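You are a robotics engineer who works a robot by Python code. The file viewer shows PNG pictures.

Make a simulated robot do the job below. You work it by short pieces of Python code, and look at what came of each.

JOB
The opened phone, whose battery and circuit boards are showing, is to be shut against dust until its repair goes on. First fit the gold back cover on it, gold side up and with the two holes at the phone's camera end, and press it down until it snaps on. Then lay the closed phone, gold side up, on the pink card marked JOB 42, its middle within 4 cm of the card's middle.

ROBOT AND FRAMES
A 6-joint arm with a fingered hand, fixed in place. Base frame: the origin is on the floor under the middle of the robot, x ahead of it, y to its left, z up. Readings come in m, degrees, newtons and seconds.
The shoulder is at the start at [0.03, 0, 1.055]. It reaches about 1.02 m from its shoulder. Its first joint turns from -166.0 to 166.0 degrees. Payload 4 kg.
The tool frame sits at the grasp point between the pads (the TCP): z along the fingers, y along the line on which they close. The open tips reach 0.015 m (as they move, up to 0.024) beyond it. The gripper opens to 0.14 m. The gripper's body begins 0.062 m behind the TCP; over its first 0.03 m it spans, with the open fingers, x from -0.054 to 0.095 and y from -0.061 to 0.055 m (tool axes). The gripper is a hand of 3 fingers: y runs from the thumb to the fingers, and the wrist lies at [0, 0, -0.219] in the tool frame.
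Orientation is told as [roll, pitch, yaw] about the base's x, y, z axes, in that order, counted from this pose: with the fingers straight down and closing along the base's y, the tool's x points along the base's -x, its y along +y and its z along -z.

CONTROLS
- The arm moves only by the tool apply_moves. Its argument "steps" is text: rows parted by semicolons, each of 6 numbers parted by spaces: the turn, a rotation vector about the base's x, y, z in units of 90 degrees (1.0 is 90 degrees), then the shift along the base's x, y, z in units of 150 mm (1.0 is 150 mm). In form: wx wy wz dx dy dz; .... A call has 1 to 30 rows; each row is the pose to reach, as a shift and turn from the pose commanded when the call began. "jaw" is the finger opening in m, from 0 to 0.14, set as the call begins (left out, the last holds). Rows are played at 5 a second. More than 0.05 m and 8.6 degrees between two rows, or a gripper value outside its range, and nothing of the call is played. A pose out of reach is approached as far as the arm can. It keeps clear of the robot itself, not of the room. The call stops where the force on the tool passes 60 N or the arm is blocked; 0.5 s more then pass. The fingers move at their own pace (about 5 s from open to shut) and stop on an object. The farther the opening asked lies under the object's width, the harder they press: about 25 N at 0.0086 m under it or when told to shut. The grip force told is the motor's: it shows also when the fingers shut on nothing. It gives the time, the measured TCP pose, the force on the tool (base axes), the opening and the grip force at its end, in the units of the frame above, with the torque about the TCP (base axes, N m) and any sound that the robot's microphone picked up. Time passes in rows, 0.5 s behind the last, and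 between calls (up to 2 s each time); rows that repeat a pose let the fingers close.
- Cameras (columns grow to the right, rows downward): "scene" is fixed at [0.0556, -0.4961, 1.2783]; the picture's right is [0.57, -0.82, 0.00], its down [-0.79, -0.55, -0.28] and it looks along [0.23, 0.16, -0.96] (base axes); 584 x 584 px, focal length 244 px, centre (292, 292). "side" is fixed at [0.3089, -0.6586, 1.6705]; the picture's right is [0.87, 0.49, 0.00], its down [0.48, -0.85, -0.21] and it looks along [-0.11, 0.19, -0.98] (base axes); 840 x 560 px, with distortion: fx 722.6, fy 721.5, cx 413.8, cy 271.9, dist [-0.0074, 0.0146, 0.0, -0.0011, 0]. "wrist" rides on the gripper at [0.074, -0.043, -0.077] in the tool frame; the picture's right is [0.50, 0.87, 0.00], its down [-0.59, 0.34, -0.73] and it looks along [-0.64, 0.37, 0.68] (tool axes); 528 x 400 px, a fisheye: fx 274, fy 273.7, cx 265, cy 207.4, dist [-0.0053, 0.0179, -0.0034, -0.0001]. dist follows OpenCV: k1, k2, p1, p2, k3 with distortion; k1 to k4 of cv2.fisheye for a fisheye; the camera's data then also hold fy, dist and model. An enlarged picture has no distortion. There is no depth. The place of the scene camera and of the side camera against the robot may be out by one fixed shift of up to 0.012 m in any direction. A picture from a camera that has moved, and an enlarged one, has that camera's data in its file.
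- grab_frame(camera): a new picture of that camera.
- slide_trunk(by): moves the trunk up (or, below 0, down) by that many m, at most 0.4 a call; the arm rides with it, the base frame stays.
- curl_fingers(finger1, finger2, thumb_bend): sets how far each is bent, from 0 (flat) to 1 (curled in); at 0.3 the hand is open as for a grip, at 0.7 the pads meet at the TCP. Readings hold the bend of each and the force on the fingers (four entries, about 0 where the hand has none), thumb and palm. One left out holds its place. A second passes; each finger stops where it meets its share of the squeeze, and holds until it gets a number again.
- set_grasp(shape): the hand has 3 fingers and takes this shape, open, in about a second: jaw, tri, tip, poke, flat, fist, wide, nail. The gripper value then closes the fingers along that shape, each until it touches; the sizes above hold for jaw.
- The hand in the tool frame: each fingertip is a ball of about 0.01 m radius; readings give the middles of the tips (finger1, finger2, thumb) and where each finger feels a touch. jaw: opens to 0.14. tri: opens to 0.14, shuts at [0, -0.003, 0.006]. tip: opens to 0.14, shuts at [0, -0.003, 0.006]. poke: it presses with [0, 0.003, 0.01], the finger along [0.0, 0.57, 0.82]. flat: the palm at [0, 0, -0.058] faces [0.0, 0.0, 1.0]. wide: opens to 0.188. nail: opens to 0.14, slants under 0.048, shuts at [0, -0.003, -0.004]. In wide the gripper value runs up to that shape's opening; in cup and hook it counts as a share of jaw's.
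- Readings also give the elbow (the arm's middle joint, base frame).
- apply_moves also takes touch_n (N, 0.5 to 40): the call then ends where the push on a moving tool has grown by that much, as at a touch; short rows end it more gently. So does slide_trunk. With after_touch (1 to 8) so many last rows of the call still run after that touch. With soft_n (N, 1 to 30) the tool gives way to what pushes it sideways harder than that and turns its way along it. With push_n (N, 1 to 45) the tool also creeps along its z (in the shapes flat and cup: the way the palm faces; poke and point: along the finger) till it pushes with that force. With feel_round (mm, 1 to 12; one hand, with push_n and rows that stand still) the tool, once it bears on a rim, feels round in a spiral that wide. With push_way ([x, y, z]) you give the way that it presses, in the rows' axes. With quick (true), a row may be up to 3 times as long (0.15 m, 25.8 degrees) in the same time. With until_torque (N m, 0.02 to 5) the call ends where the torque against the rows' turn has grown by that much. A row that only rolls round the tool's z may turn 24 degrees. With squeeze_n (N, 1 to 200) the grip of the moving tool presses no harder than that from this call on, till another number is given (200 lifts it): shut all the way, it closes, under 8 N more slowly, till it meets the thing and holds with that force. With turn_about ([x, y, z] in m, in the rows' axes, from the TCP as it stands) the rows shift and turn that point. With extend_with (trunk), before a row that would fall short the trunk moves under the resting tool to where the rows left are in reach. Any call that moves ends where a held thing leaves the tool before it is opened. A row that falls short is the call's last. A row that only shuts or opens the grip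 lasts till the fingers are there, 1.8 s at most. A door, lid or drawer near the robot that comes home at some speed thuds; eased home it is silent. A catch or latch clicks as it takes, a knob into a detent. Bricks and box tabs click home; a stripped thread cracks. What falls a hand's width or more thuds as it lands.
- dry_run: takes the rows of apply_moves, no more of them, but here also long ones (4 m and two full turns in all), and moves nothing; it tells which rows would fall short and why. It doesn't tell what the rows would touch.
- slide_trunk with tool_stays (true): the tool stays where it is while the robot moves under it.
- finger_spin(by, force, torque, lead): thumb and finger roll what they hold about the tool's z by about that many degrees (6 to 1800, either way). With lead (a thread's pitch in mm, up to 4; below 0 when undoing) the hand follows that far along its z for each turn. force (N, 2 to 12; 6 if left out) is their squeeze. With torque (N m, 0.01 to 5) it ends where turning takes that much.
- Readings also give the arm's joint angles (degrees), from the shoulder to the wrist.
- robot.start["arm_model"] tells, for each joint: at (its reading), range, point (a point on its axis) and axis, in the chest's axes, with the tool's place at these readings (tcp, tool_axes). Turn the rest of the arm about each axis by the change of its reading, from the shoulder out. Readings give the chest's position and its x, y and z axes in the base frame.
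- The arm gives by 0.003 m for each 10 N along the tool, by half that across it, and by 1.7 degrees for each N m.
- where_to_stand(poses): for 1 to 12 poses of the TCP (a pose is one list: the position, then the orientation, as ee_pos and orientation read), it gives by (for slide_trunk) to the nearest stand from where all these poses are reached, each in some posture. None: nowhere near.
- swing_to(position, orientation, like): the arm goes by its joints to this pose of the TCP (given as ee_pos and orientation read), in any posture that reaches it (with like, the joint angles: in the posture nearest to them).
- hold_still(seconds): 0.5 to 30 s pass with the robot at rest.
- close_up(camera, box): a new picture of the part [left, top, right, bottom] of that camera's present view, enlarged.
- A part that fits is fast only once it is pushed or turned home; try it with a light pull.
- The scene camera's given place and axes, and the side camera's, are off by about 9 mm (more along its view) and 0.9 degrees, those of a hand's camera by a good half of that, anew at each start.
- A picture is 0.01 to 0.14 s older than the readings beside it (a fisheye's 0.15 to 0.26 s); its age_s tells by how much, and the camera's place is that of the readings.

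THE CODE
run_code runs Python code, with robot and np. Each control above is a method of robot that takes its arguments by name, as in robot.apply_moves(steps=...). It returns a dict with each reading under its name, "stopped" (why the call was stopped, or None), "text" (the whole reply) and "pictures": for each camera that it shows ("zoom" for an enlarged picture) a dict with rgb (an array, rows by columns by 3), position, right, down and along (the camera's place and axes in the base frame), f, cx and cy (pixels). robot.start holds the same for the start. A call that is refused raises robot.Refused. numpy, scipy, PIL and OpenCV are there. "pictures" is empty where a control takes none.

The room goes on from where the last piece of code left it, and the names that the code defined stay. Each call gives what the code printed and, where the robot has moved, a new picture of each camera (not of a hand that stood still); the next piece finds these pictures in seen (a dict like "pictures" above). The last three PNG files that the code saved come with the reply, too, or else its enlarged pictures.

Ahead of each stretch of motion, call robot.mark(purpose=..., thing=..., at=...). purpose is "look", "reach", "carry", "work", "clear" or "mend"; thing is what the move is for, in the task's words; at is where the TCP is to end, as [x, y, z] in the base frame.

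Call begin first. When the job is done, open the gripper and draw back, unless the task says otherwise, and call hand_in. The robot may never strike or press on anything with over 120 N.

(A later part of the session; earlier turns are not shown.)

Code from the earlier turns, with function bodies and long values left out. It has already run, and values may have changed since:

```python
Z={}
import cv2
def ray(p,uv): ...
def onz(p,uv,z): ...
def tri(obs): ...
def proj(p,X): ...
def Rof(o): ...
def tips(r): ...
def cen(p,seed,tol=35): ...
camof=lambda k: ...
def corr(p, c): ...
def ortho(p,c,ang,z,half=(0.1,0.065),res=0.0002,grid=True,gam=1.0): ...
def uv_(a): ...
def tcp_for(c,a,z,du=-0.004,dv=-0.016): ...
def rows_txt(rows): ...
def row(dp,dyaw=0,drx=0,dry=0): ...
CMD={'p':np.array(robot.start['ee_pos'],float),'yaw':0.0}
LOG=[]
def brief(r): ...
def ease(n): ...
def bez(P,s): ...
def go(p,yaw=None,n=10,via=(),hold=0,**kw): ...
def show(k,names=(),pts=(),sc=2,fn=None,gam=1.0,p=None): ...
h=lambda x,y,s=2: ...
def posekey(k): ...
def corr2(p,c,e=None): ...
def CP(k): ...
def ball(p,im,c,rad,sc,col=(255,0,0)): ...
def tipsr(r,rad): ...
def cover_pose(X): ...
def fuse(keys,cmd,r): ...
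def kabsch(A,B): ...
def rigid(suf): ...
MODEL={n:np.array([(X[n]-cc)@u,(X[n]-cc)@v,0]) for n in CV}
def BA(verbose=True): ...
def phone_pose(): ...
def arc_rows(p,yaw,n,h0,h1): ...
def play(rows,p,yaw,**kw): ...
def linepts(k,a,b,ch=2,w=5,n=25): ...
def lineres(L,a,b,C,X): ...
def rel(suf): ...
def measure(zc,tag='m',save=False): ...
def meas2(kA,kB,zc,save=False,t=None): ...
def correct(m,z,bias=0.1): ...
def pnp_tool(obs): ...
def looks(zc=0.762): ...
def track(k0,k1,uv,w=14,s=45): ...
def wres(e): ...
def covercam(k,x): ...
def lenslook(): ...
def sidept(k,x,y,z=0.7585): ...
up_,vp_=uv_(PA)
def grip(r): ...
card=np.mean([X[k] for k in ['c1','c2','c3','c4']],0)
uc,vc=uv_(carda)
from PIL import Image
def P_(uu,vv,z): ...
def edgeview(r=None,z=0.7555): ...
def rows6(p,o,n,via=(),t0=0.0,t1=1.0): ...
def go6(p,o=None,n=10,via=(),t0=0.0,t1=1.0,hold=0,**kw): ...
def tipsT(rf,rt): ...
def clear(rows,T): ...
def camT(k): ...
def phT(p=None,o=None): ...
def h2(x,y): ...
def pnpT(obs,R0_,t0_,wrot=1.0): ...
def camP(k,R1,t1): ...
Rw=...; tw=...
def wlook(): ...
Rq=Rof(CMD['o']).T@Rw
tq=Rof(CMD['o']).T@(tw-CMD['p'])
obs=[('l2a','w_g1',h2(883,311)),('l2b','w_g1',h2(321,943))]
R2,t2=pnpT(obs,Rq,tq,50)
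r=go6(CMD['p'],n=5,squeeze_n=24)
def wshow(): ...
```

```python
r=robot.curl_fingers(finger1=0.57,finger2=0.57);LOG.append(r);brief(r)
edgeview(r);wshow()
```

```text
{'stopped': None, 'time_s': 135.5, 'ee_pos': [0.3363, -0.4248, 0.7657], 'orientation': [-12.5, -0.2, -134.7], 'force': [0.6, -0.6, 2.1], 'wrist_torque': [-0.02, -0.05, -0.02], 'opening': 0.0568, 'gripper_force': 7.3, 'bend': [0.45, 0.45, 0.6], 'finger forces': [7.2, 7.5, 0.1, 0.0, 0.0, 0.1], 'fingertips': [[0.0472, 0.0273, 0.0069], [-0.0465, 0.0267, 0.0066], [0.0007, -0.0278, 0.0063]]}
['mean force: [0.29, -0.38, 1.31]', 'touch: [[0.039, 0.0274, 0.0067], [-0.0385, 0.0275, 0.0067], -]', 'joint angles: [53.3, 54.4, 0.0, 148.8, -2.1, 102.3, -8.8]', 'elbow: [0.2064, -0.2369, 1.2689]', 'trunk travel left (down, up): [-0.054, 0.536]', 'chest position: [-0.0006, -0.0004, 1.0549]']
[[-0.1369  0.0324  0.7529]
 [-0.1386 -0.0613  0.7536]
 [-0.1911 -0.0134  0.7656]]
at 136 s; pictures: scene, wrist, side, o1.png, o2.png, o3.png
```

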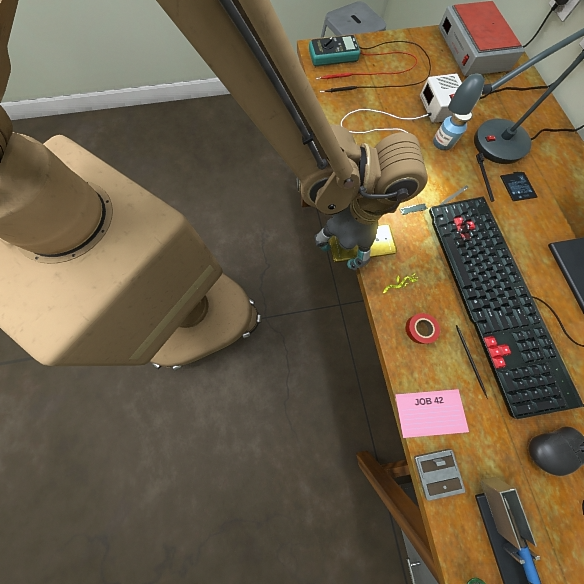

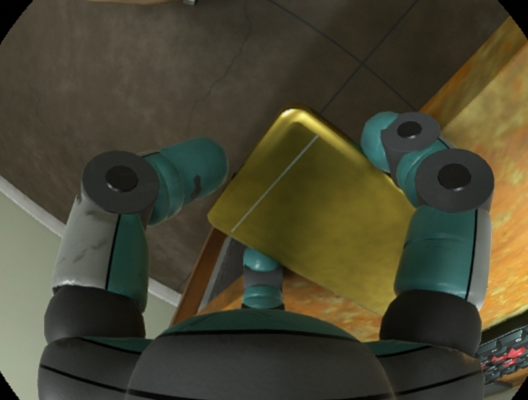

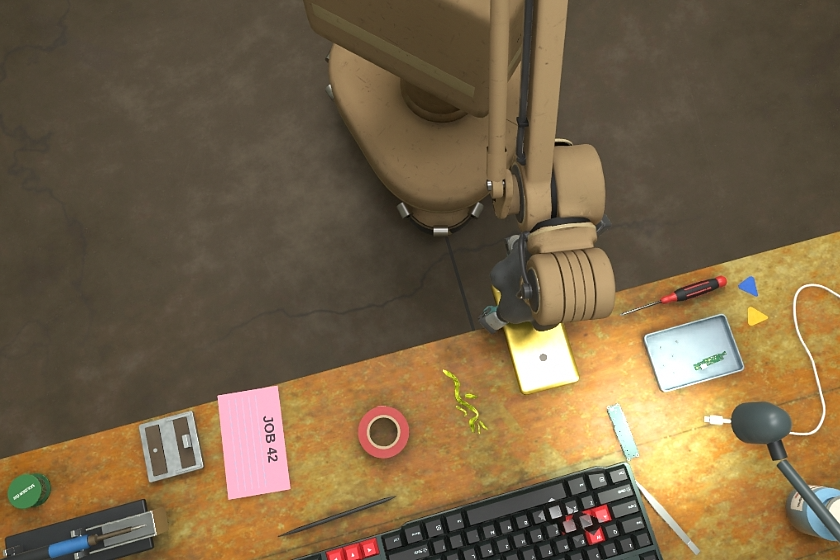

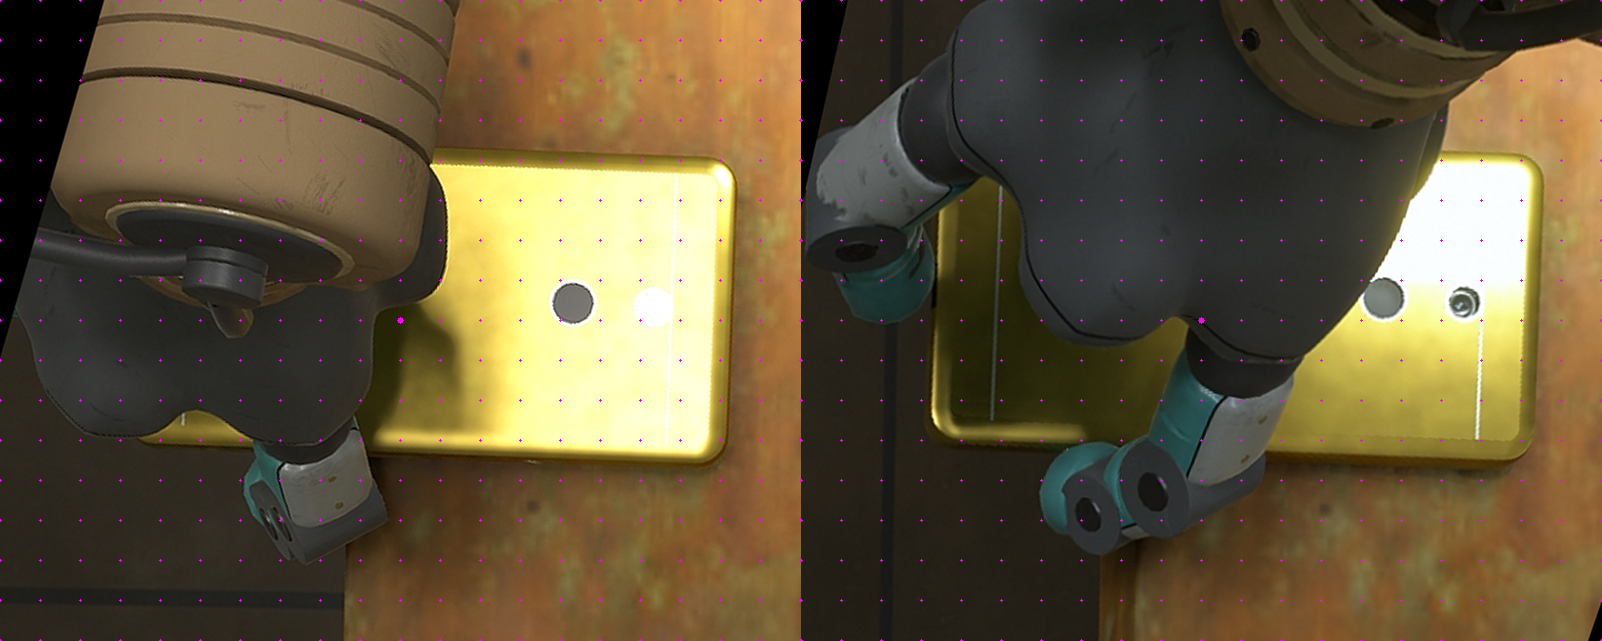

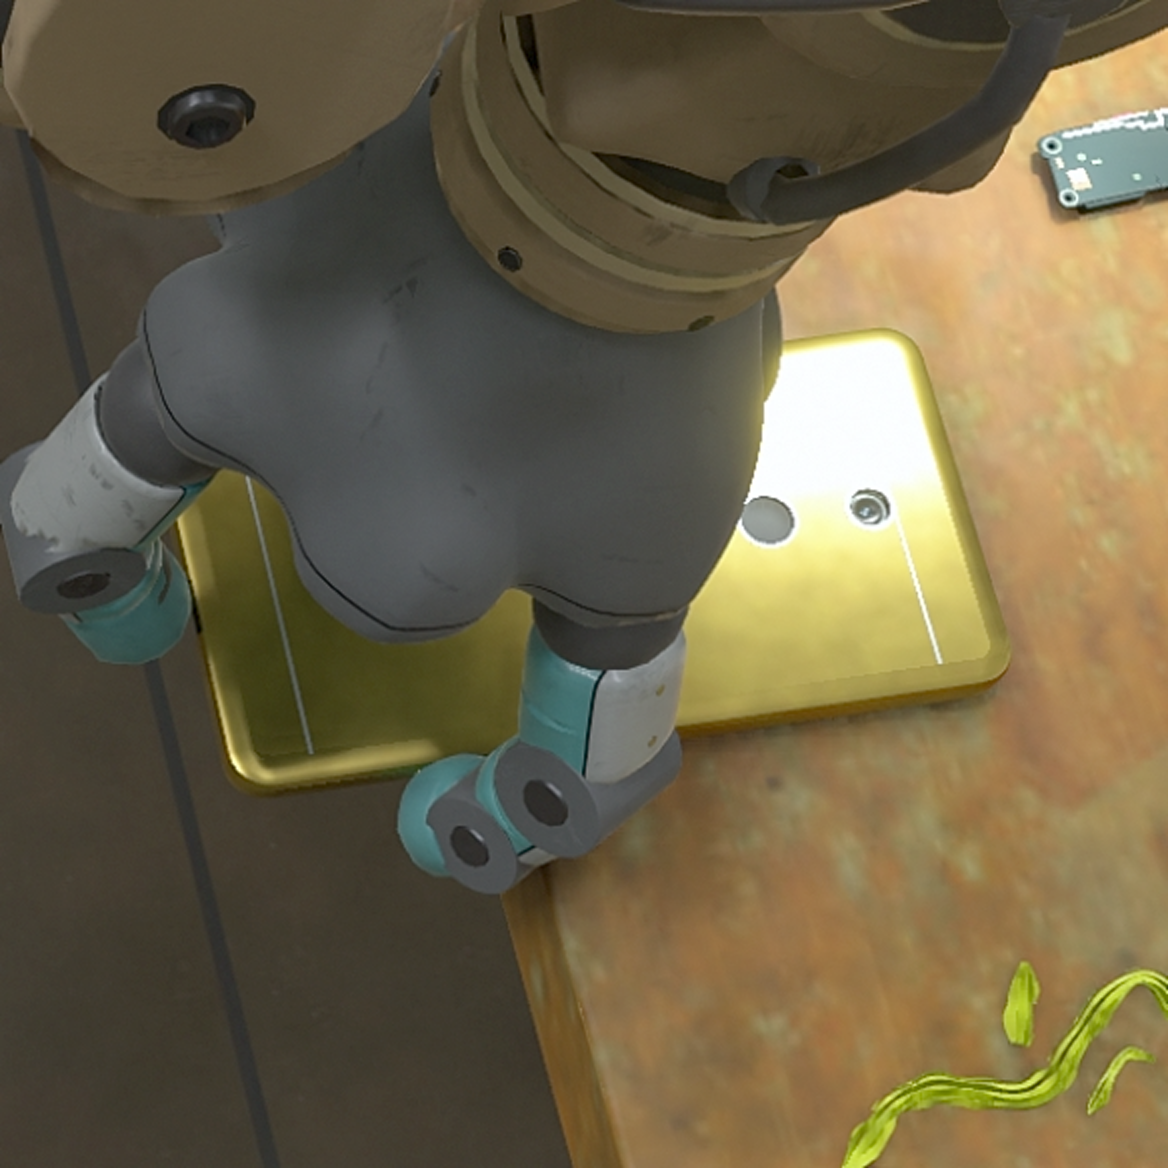

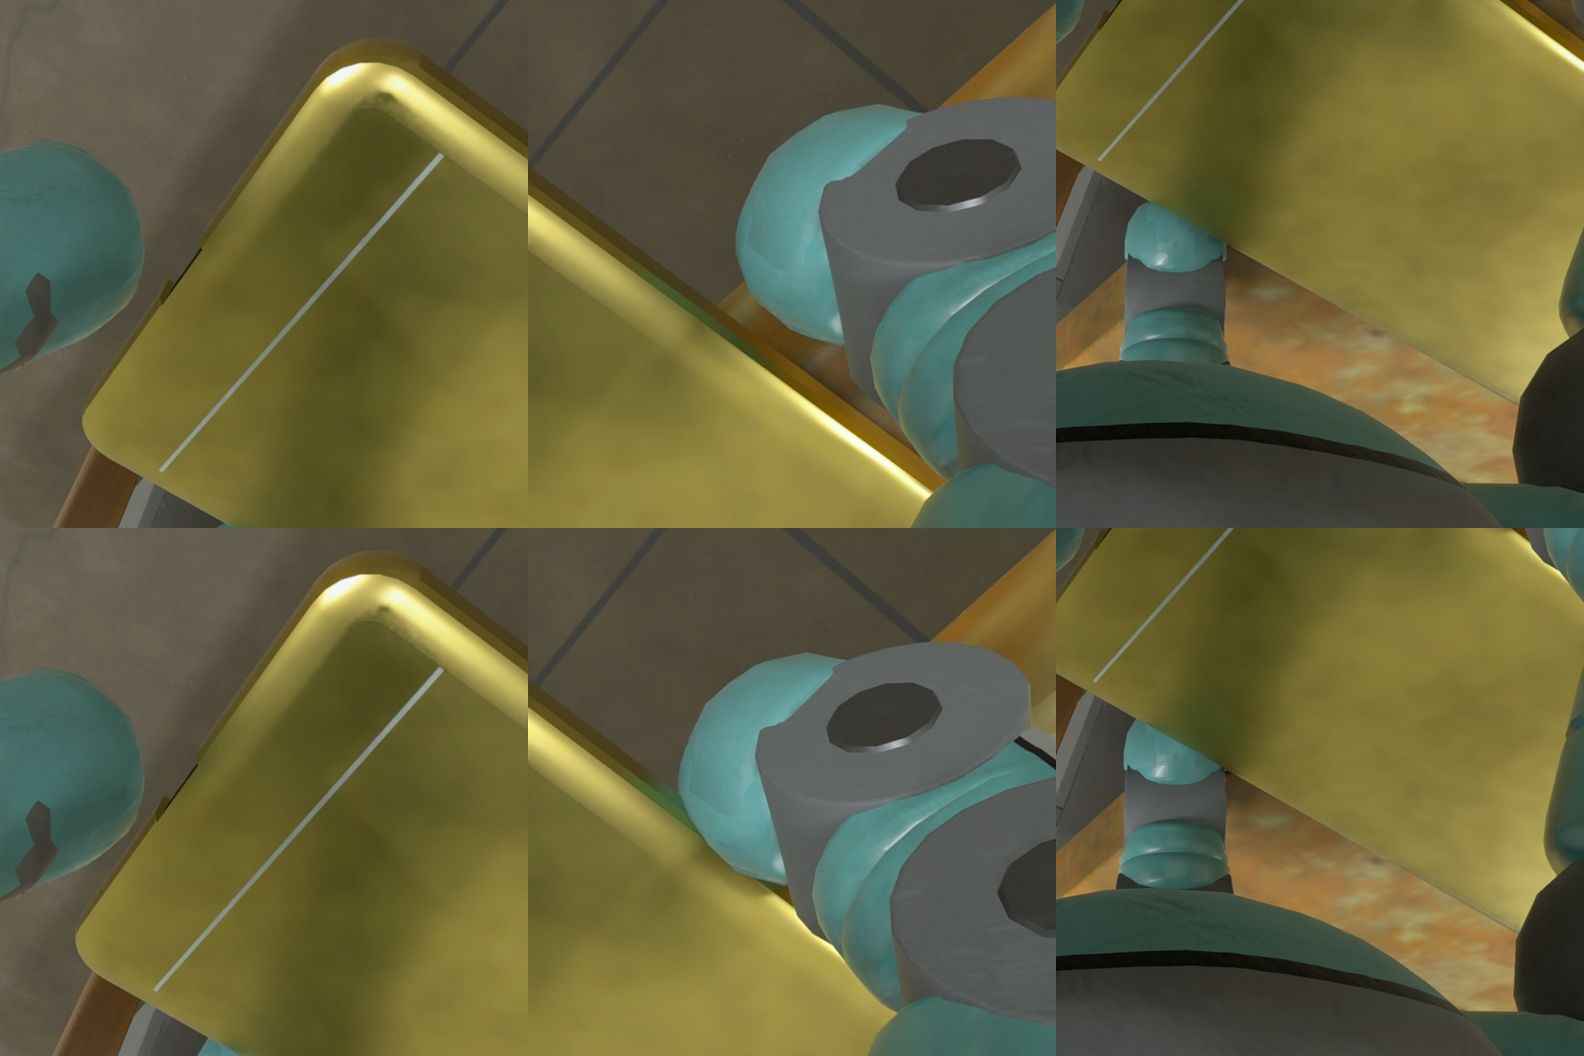

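```python
r=robot.curl_fingers(thumb_bend=0.655);LOG.append(r);brief(r)
edgeview(r);wshow()
```

```text
{'stopped': None, 'time_s': 136.4, 'ee_pos': [0.3362, -0.4246, 0.7657], 'orientation': [-12.5, -0.1, -134.7], 'force': [-0.2, 0.7, 1.5], 'wrist_torque': [0.0, -0.01, -0.02], 'opening': 0.0508, 'gripper_force': 7.5, 'bend': [0.45, 0.45, 0.65], 'finger forces': [6.8, 7.3, 0.1, 0.1, 1.6, 0.0], 'fingertips': [[0.0472, 0.0273, 0.0069], [-0.0465, 0.0267, 0.0066], [-0.0002, -0.019, 0.0062]]}
['mean force: [-0.21, -0.69, 1.87]', 'touch: [[0.0389, 0.0272, 0.0065], [-0.0393, 0.0264, 0.0067], [-0.0009, -0.0122, 0.0118]]', 'joint angles: [53.3, 54.5, 0.0, 148.8, -2.1, 102.3, -8.8]', 'elbow: [0.2064, -0.2369, 1.2689]', 'trunk travel left (down, up): [-0.054, 0.536]', 'chest position: [-0.0006, -0.0004, 1.0549]']
[[-0.1371  0.0325  0.753 ]
 [-0.1388 -0.0612  0.7536]
 [-0.1828 -0.0143  0.7638]]
at 136 s; pictures: scene, wrist, side, o1.png, o2.png, o3.png
```

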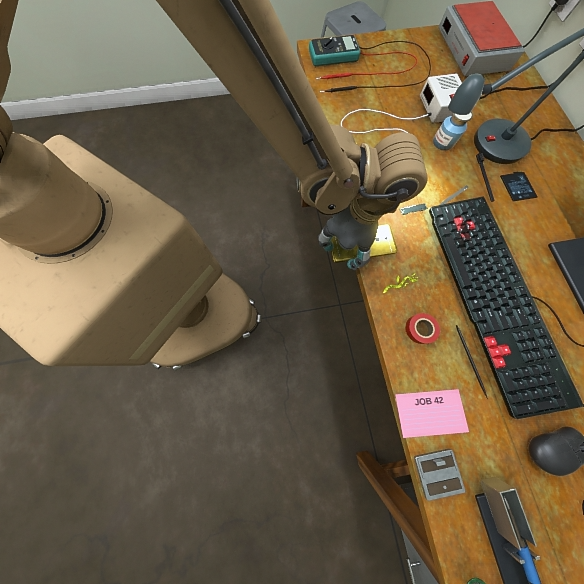

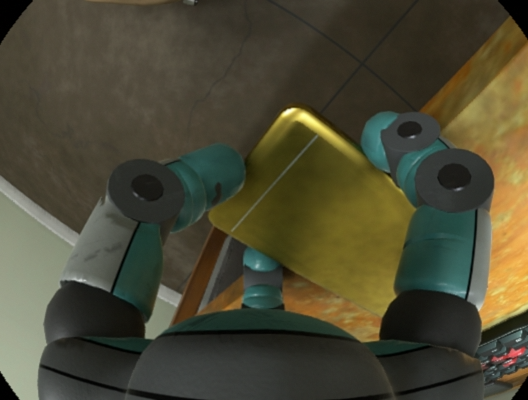

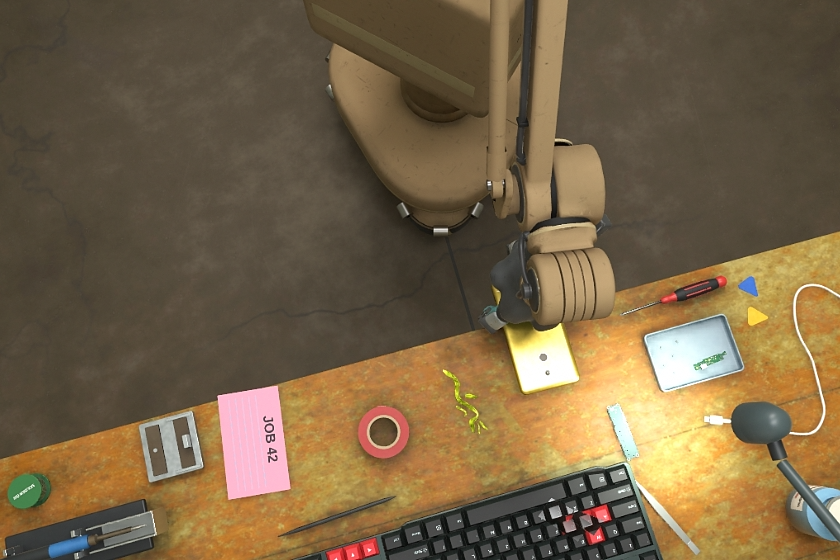

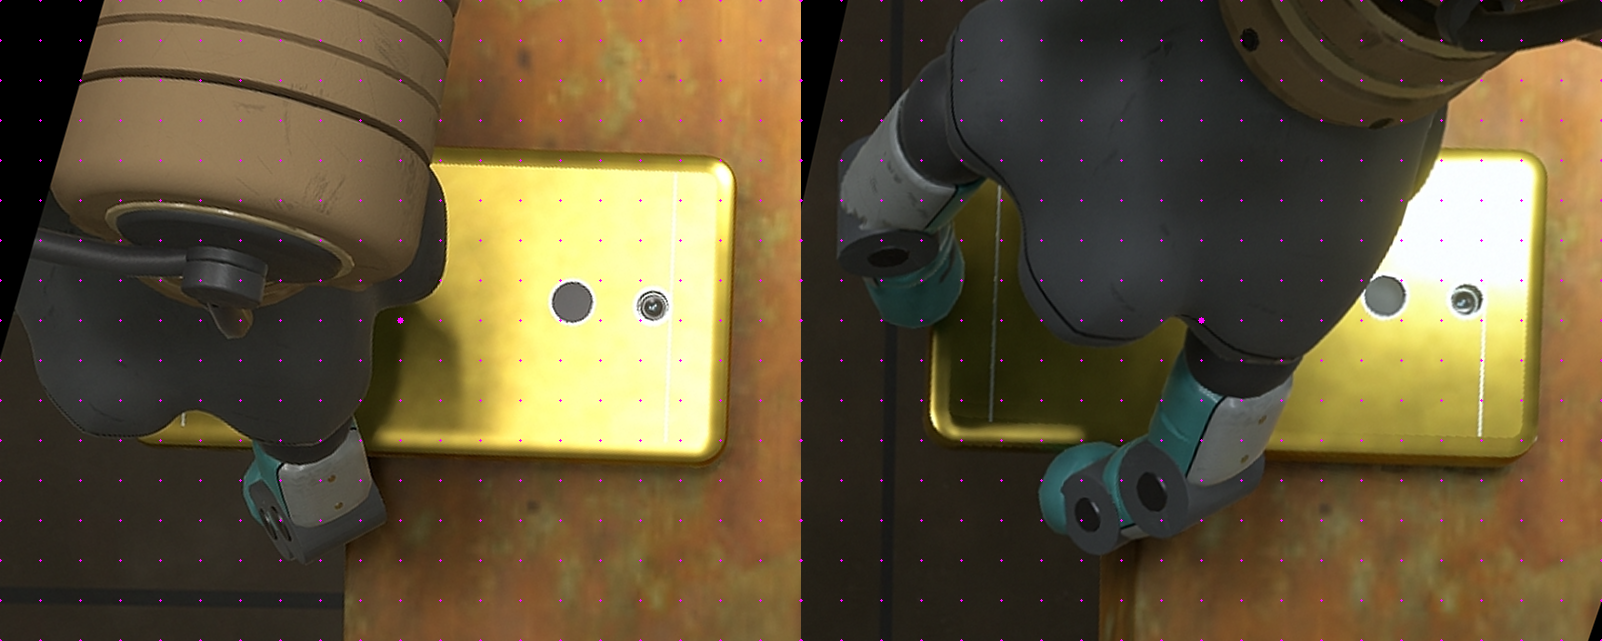

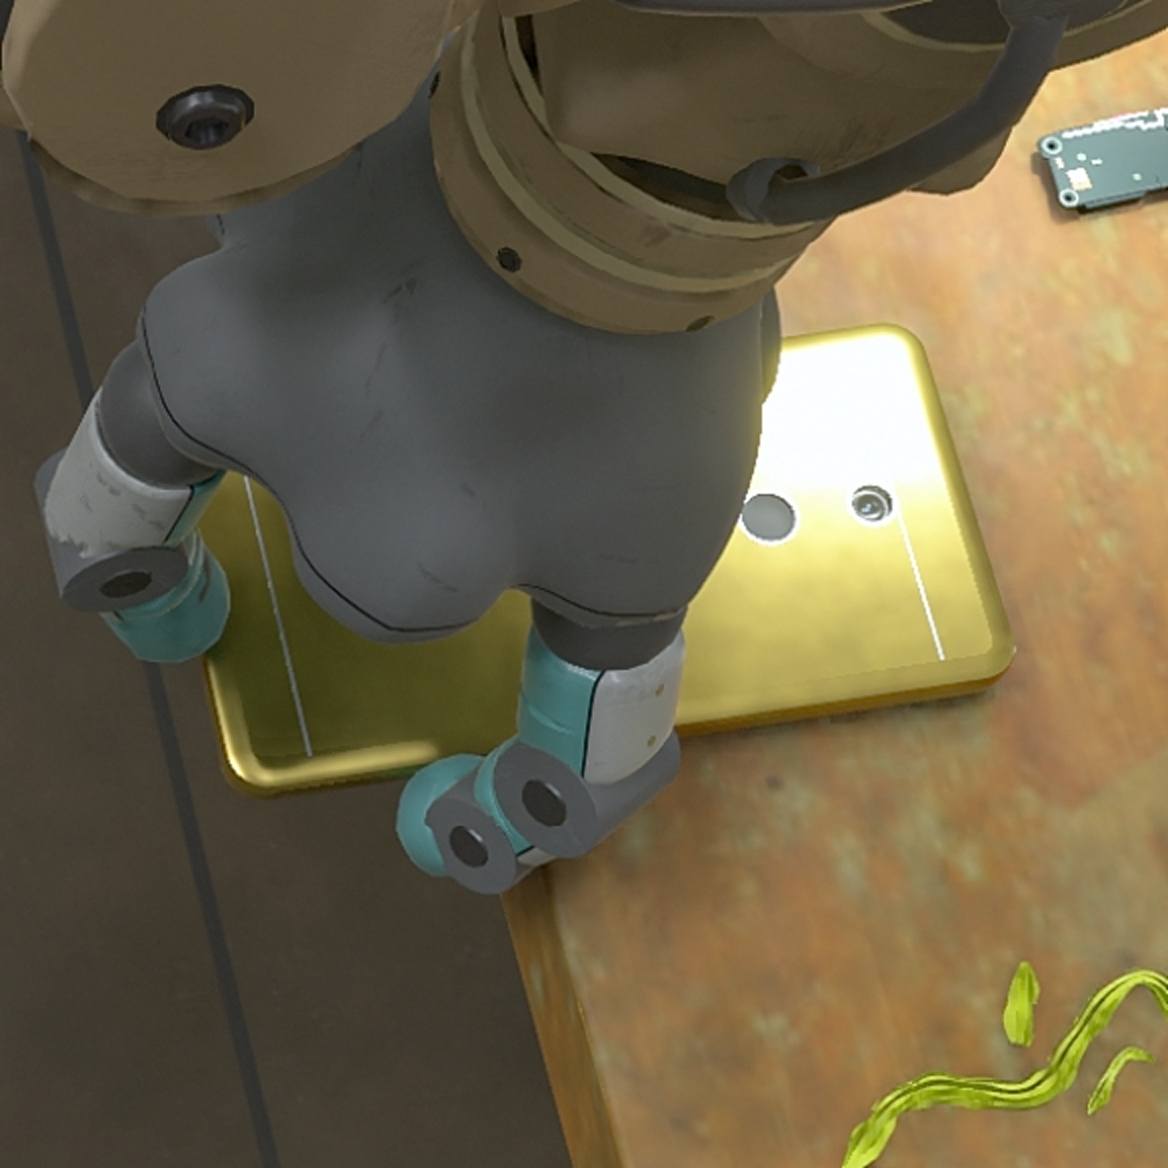

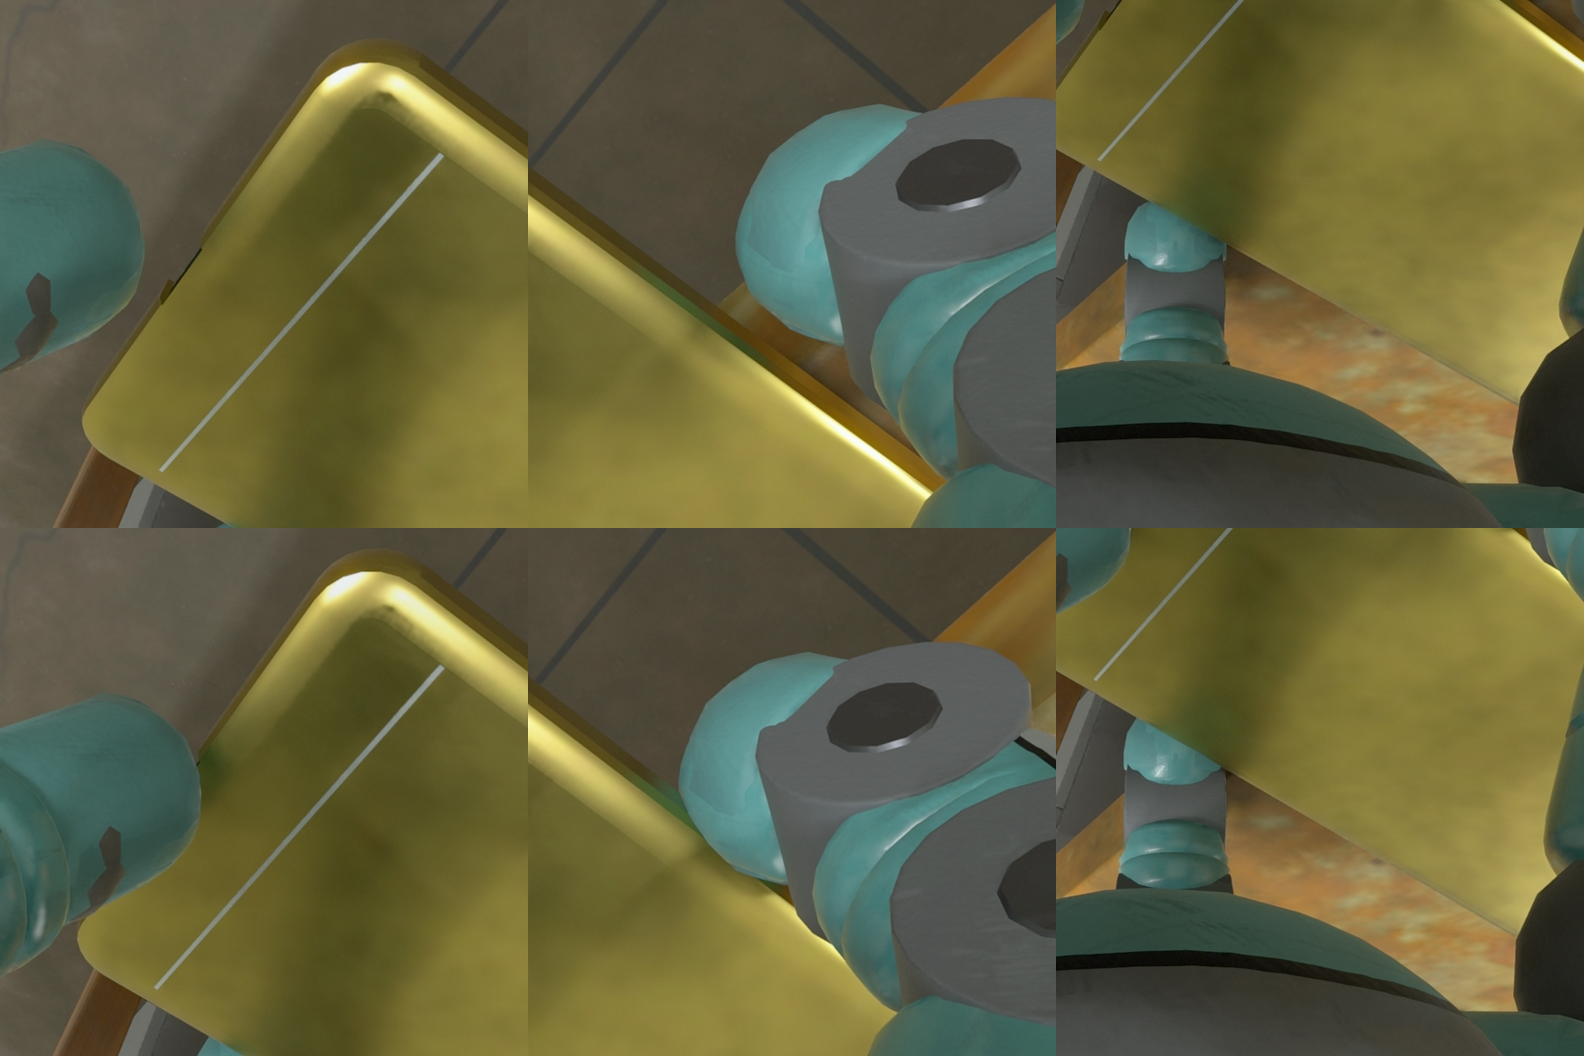

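```python
r=go6(CMD['p']+[0,0,0.0018],n=3,squeeze_n=34)
r=robot.curl_fingers(finger1=0.64,finger2=0.64);LOG.append(r);brief(r)
edgeview(r);wshow()
```

```text
{'stopped': None, 'time_s': 137.4, 'ee_pos': [0.3369, -0.4239, 0.766], 'orientation': [-12.6, -0.1, -134.7], 'force': [0.1, -0.4, 0.2], 'wrist_torque': [0.02, -0.02, -0.01], 'opening': 0.0509, 'gripper_force': 7.1, 'bend': [0.45, 0.45, 0.64], 'finger forces': [6.7, 6.9, 0.1, 0.0, 0.8, 0.0], 'fingertips': [[0.0472, 0.0273, 0.0069], [-0.0465, 0.0267, 0.0066], [-0.0004, -0.0191, 0.0044]]}
['touch: [[0.039, 0.0272, 0.0069], [-0.039, 0.0271, 0.0064], [-0.0013, -0.0119, 0.0104]]', 'joint angles: [53.3, 54.3, 0.0, 148.8, -2.1, 102.4, -8.8]', 'elbow: [0.2064, -0.2369, 1.2689]', "joints allow a turn about the tool's z of: [180.0, -160.0]", 'trunk travel left (down, up): [-0.054, 0.536]', 'chest position: [-0.0005, -0.0005, 1.0549]']
{'stopped': None, 'time_s': 138.6, 'ee_pos': [0.3362, -0.4232, 0.7669], 'orientation': [-12.5, -0.1, -134.7], 'force': [1.0, -0.8, 0.6], 'wrist_torque': [-0.01, -0.05, 0.0], 'opening': 0.0508, 'gripper_force': 8.8, 'bend': [0.45, 0.45, 0.64], 'finger forces': [8.6, 8.6, 0.0, 0.0, 0.0, 0.1], 'fingertips': [[0.0457, 0.0269, 0.008], [-0.0471, 0.0269, 0.0079], [-0.0004, -0.0191, 0.0044]]}
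['mean force: [0.26, -0.02, 0.39]', 'touch: [[0.0385, 0.0275, 0.0088], [-0.0392, 0.0266, 0.0075], -]', 'joint angles: [53.3, 54.2, 0.0, 148.7, -2.0, 102.3, -8.8]', 'elbow: [0.2036, -0.2367, 1.2677]', 'trunk travel left (down, up): [-0.054, 0.536]', 'chest position: [-0.0005, -0.0004, 1.0549]']
[[-0.1387  0.032   0.7532]
 [-0.1399 -0.0608  0.7534]
 [-0.1834 -0.0135  0.7667]]
at 139 s; pictures: scene, wrist, side, o1.png, o2.png, o3.png
```

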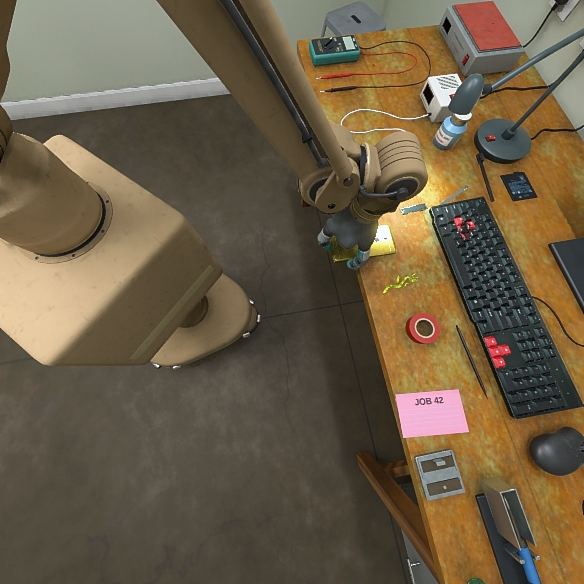

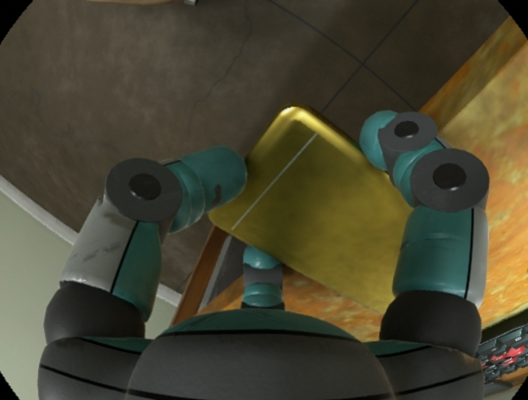

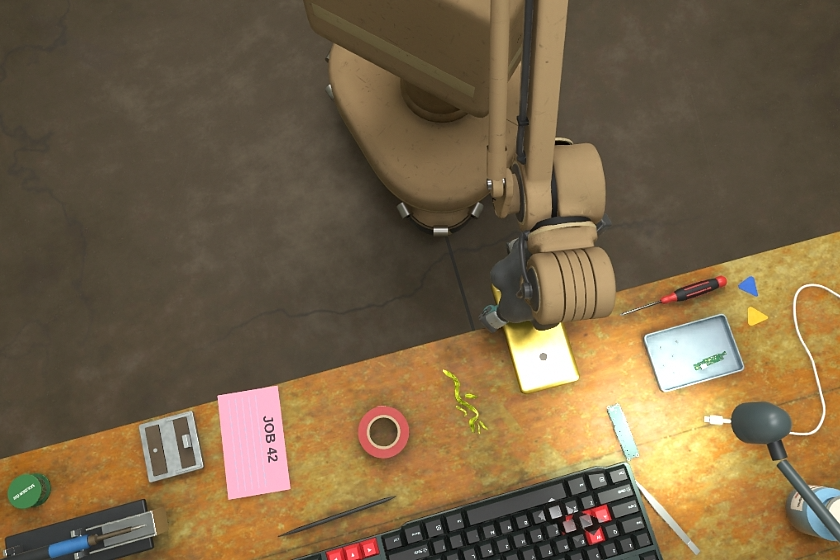

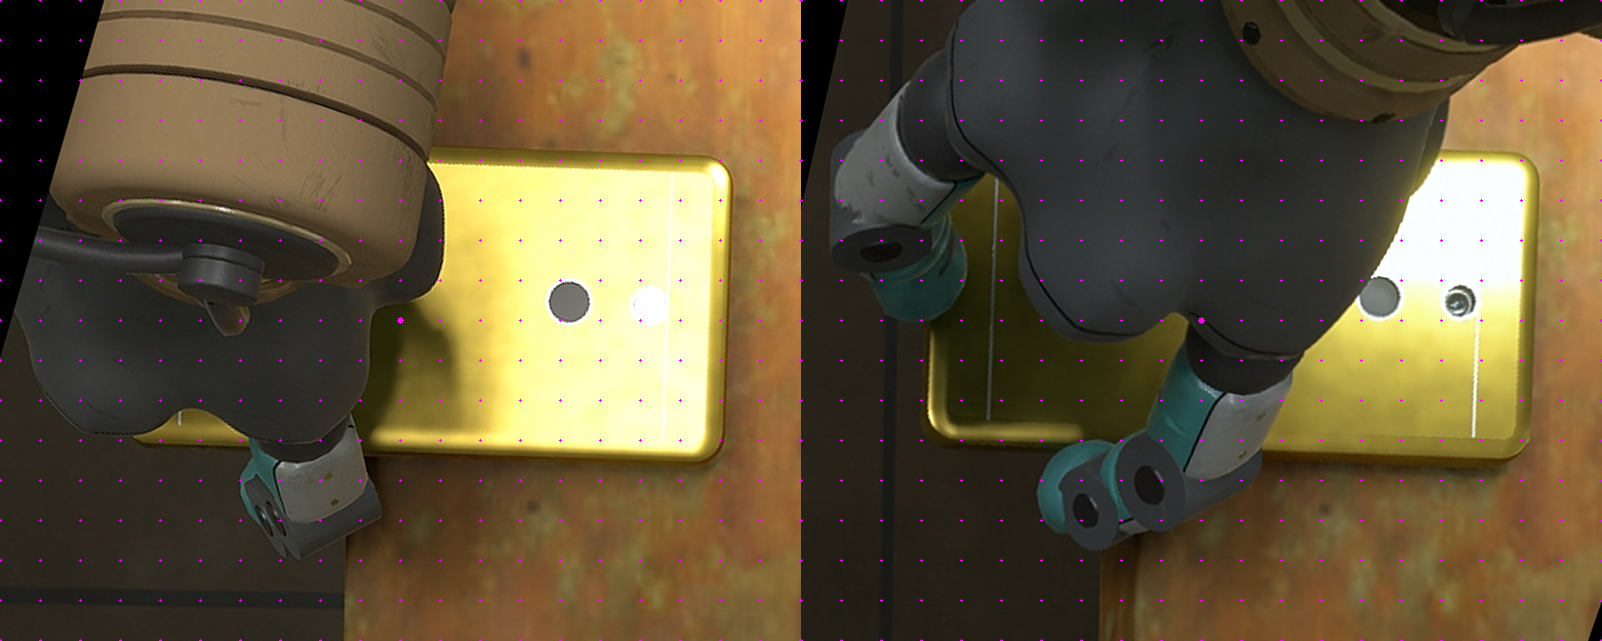

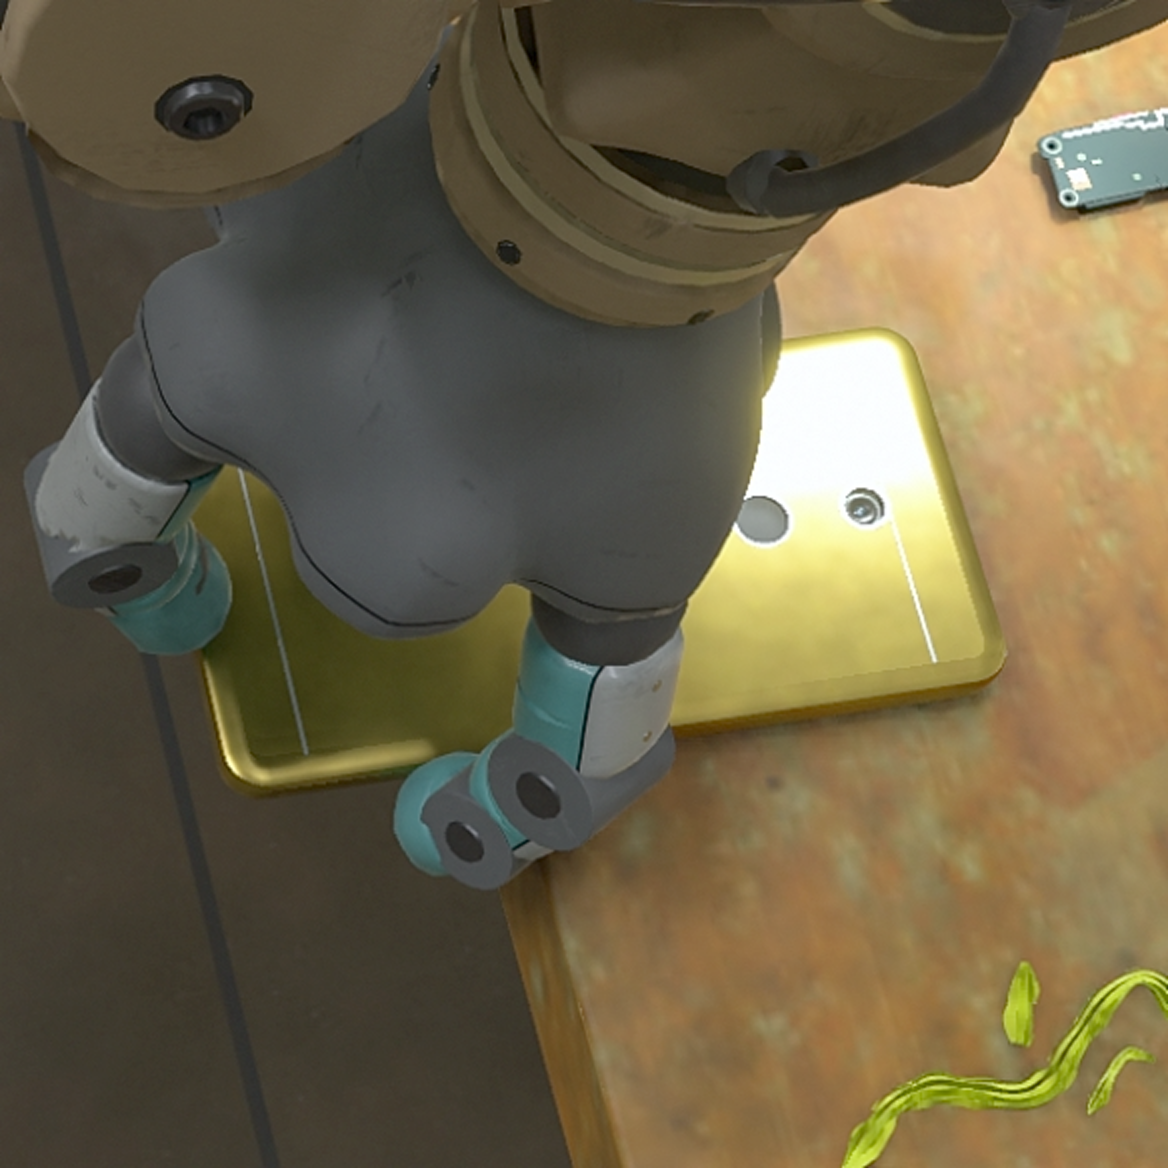

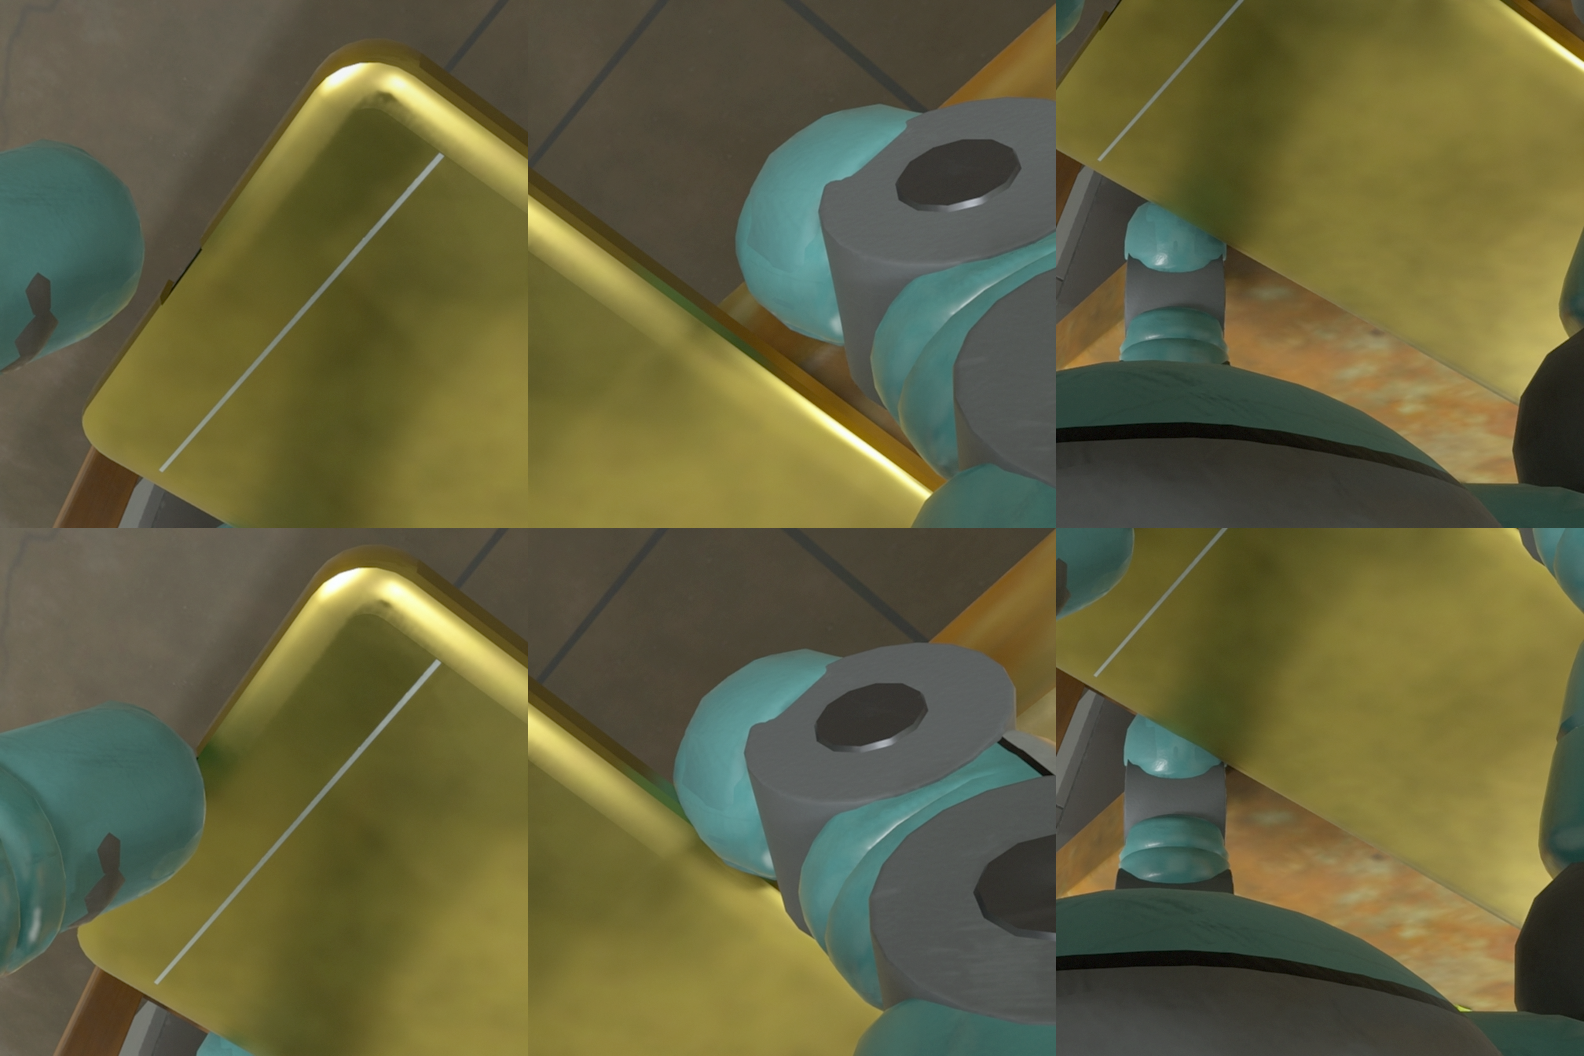

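```python
for k in ('w_g1','w_g2','w_g3'): Z[k+'_ref']=Z[k]
DEST=card+(0.016-0.0615)*uc+0.010*vc;DEST[2]=0.776
robot.mark(purpose='carry',thing='closed phone',at=[float(x) for x in DEST])
r=go6(CMD['p']+[0,0,0.0075]+0.003*up_,CMD['o']+[2.5,0,0],n=7,hold=3)
edgeview(r);wshow()
```

```text
{'stopped': None, 'time_s': 140.7, 'ee_pos': [0.3391, -0.4273, 0.773], 'orientation': [-10.1, -0.2, -134.8], 'force': [0.0, 1.1, -1.8], 'wrist_torque': [0.06, 0.04, 0.02], 'opening': 0.0507, 'gripper_force': 8.6, 'bend': [0.45, 0.44, 0.65], 'finger forces': [8.3, 8.3, 0.0, 0.1, 1.3, 0.0], 'fingertips': [[0.0457, 0.0269, 0.008], [-0.0471, 0.0269, 0.0079], [-0.0001, -0.0203, 0.0059]]}
['mean force: [0.06, 0.23, -1.34]', 'touch: [[0.0388, 0.0271, 0.0082], [-0.0386, 0.0263, 0.0087], [-0.0007, -0.0128, 0.0098]]', 'joint angles: [53.4, 52.5, 0.0, 148.5, -1.8, 99.9, -8.9]', 'elbow: [0.1981, -0.2319, 1.2781]', "joints allow a turn about the tool's z of: [180.0, -160.0]", 'trunk travel left (down, up): [-0.054, 0.536]', 'chest position: [-0.0004, -0.0005, 1.0549]']
[[-0.1332  0.031   0.7602]
 [-0.1345 -0.0618  0.7607]
 [-0.1799 -0.0141  0.7708]]
at 141 s; pictures: scene, wrist, side, o1.png, o2.png, o3.png
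```

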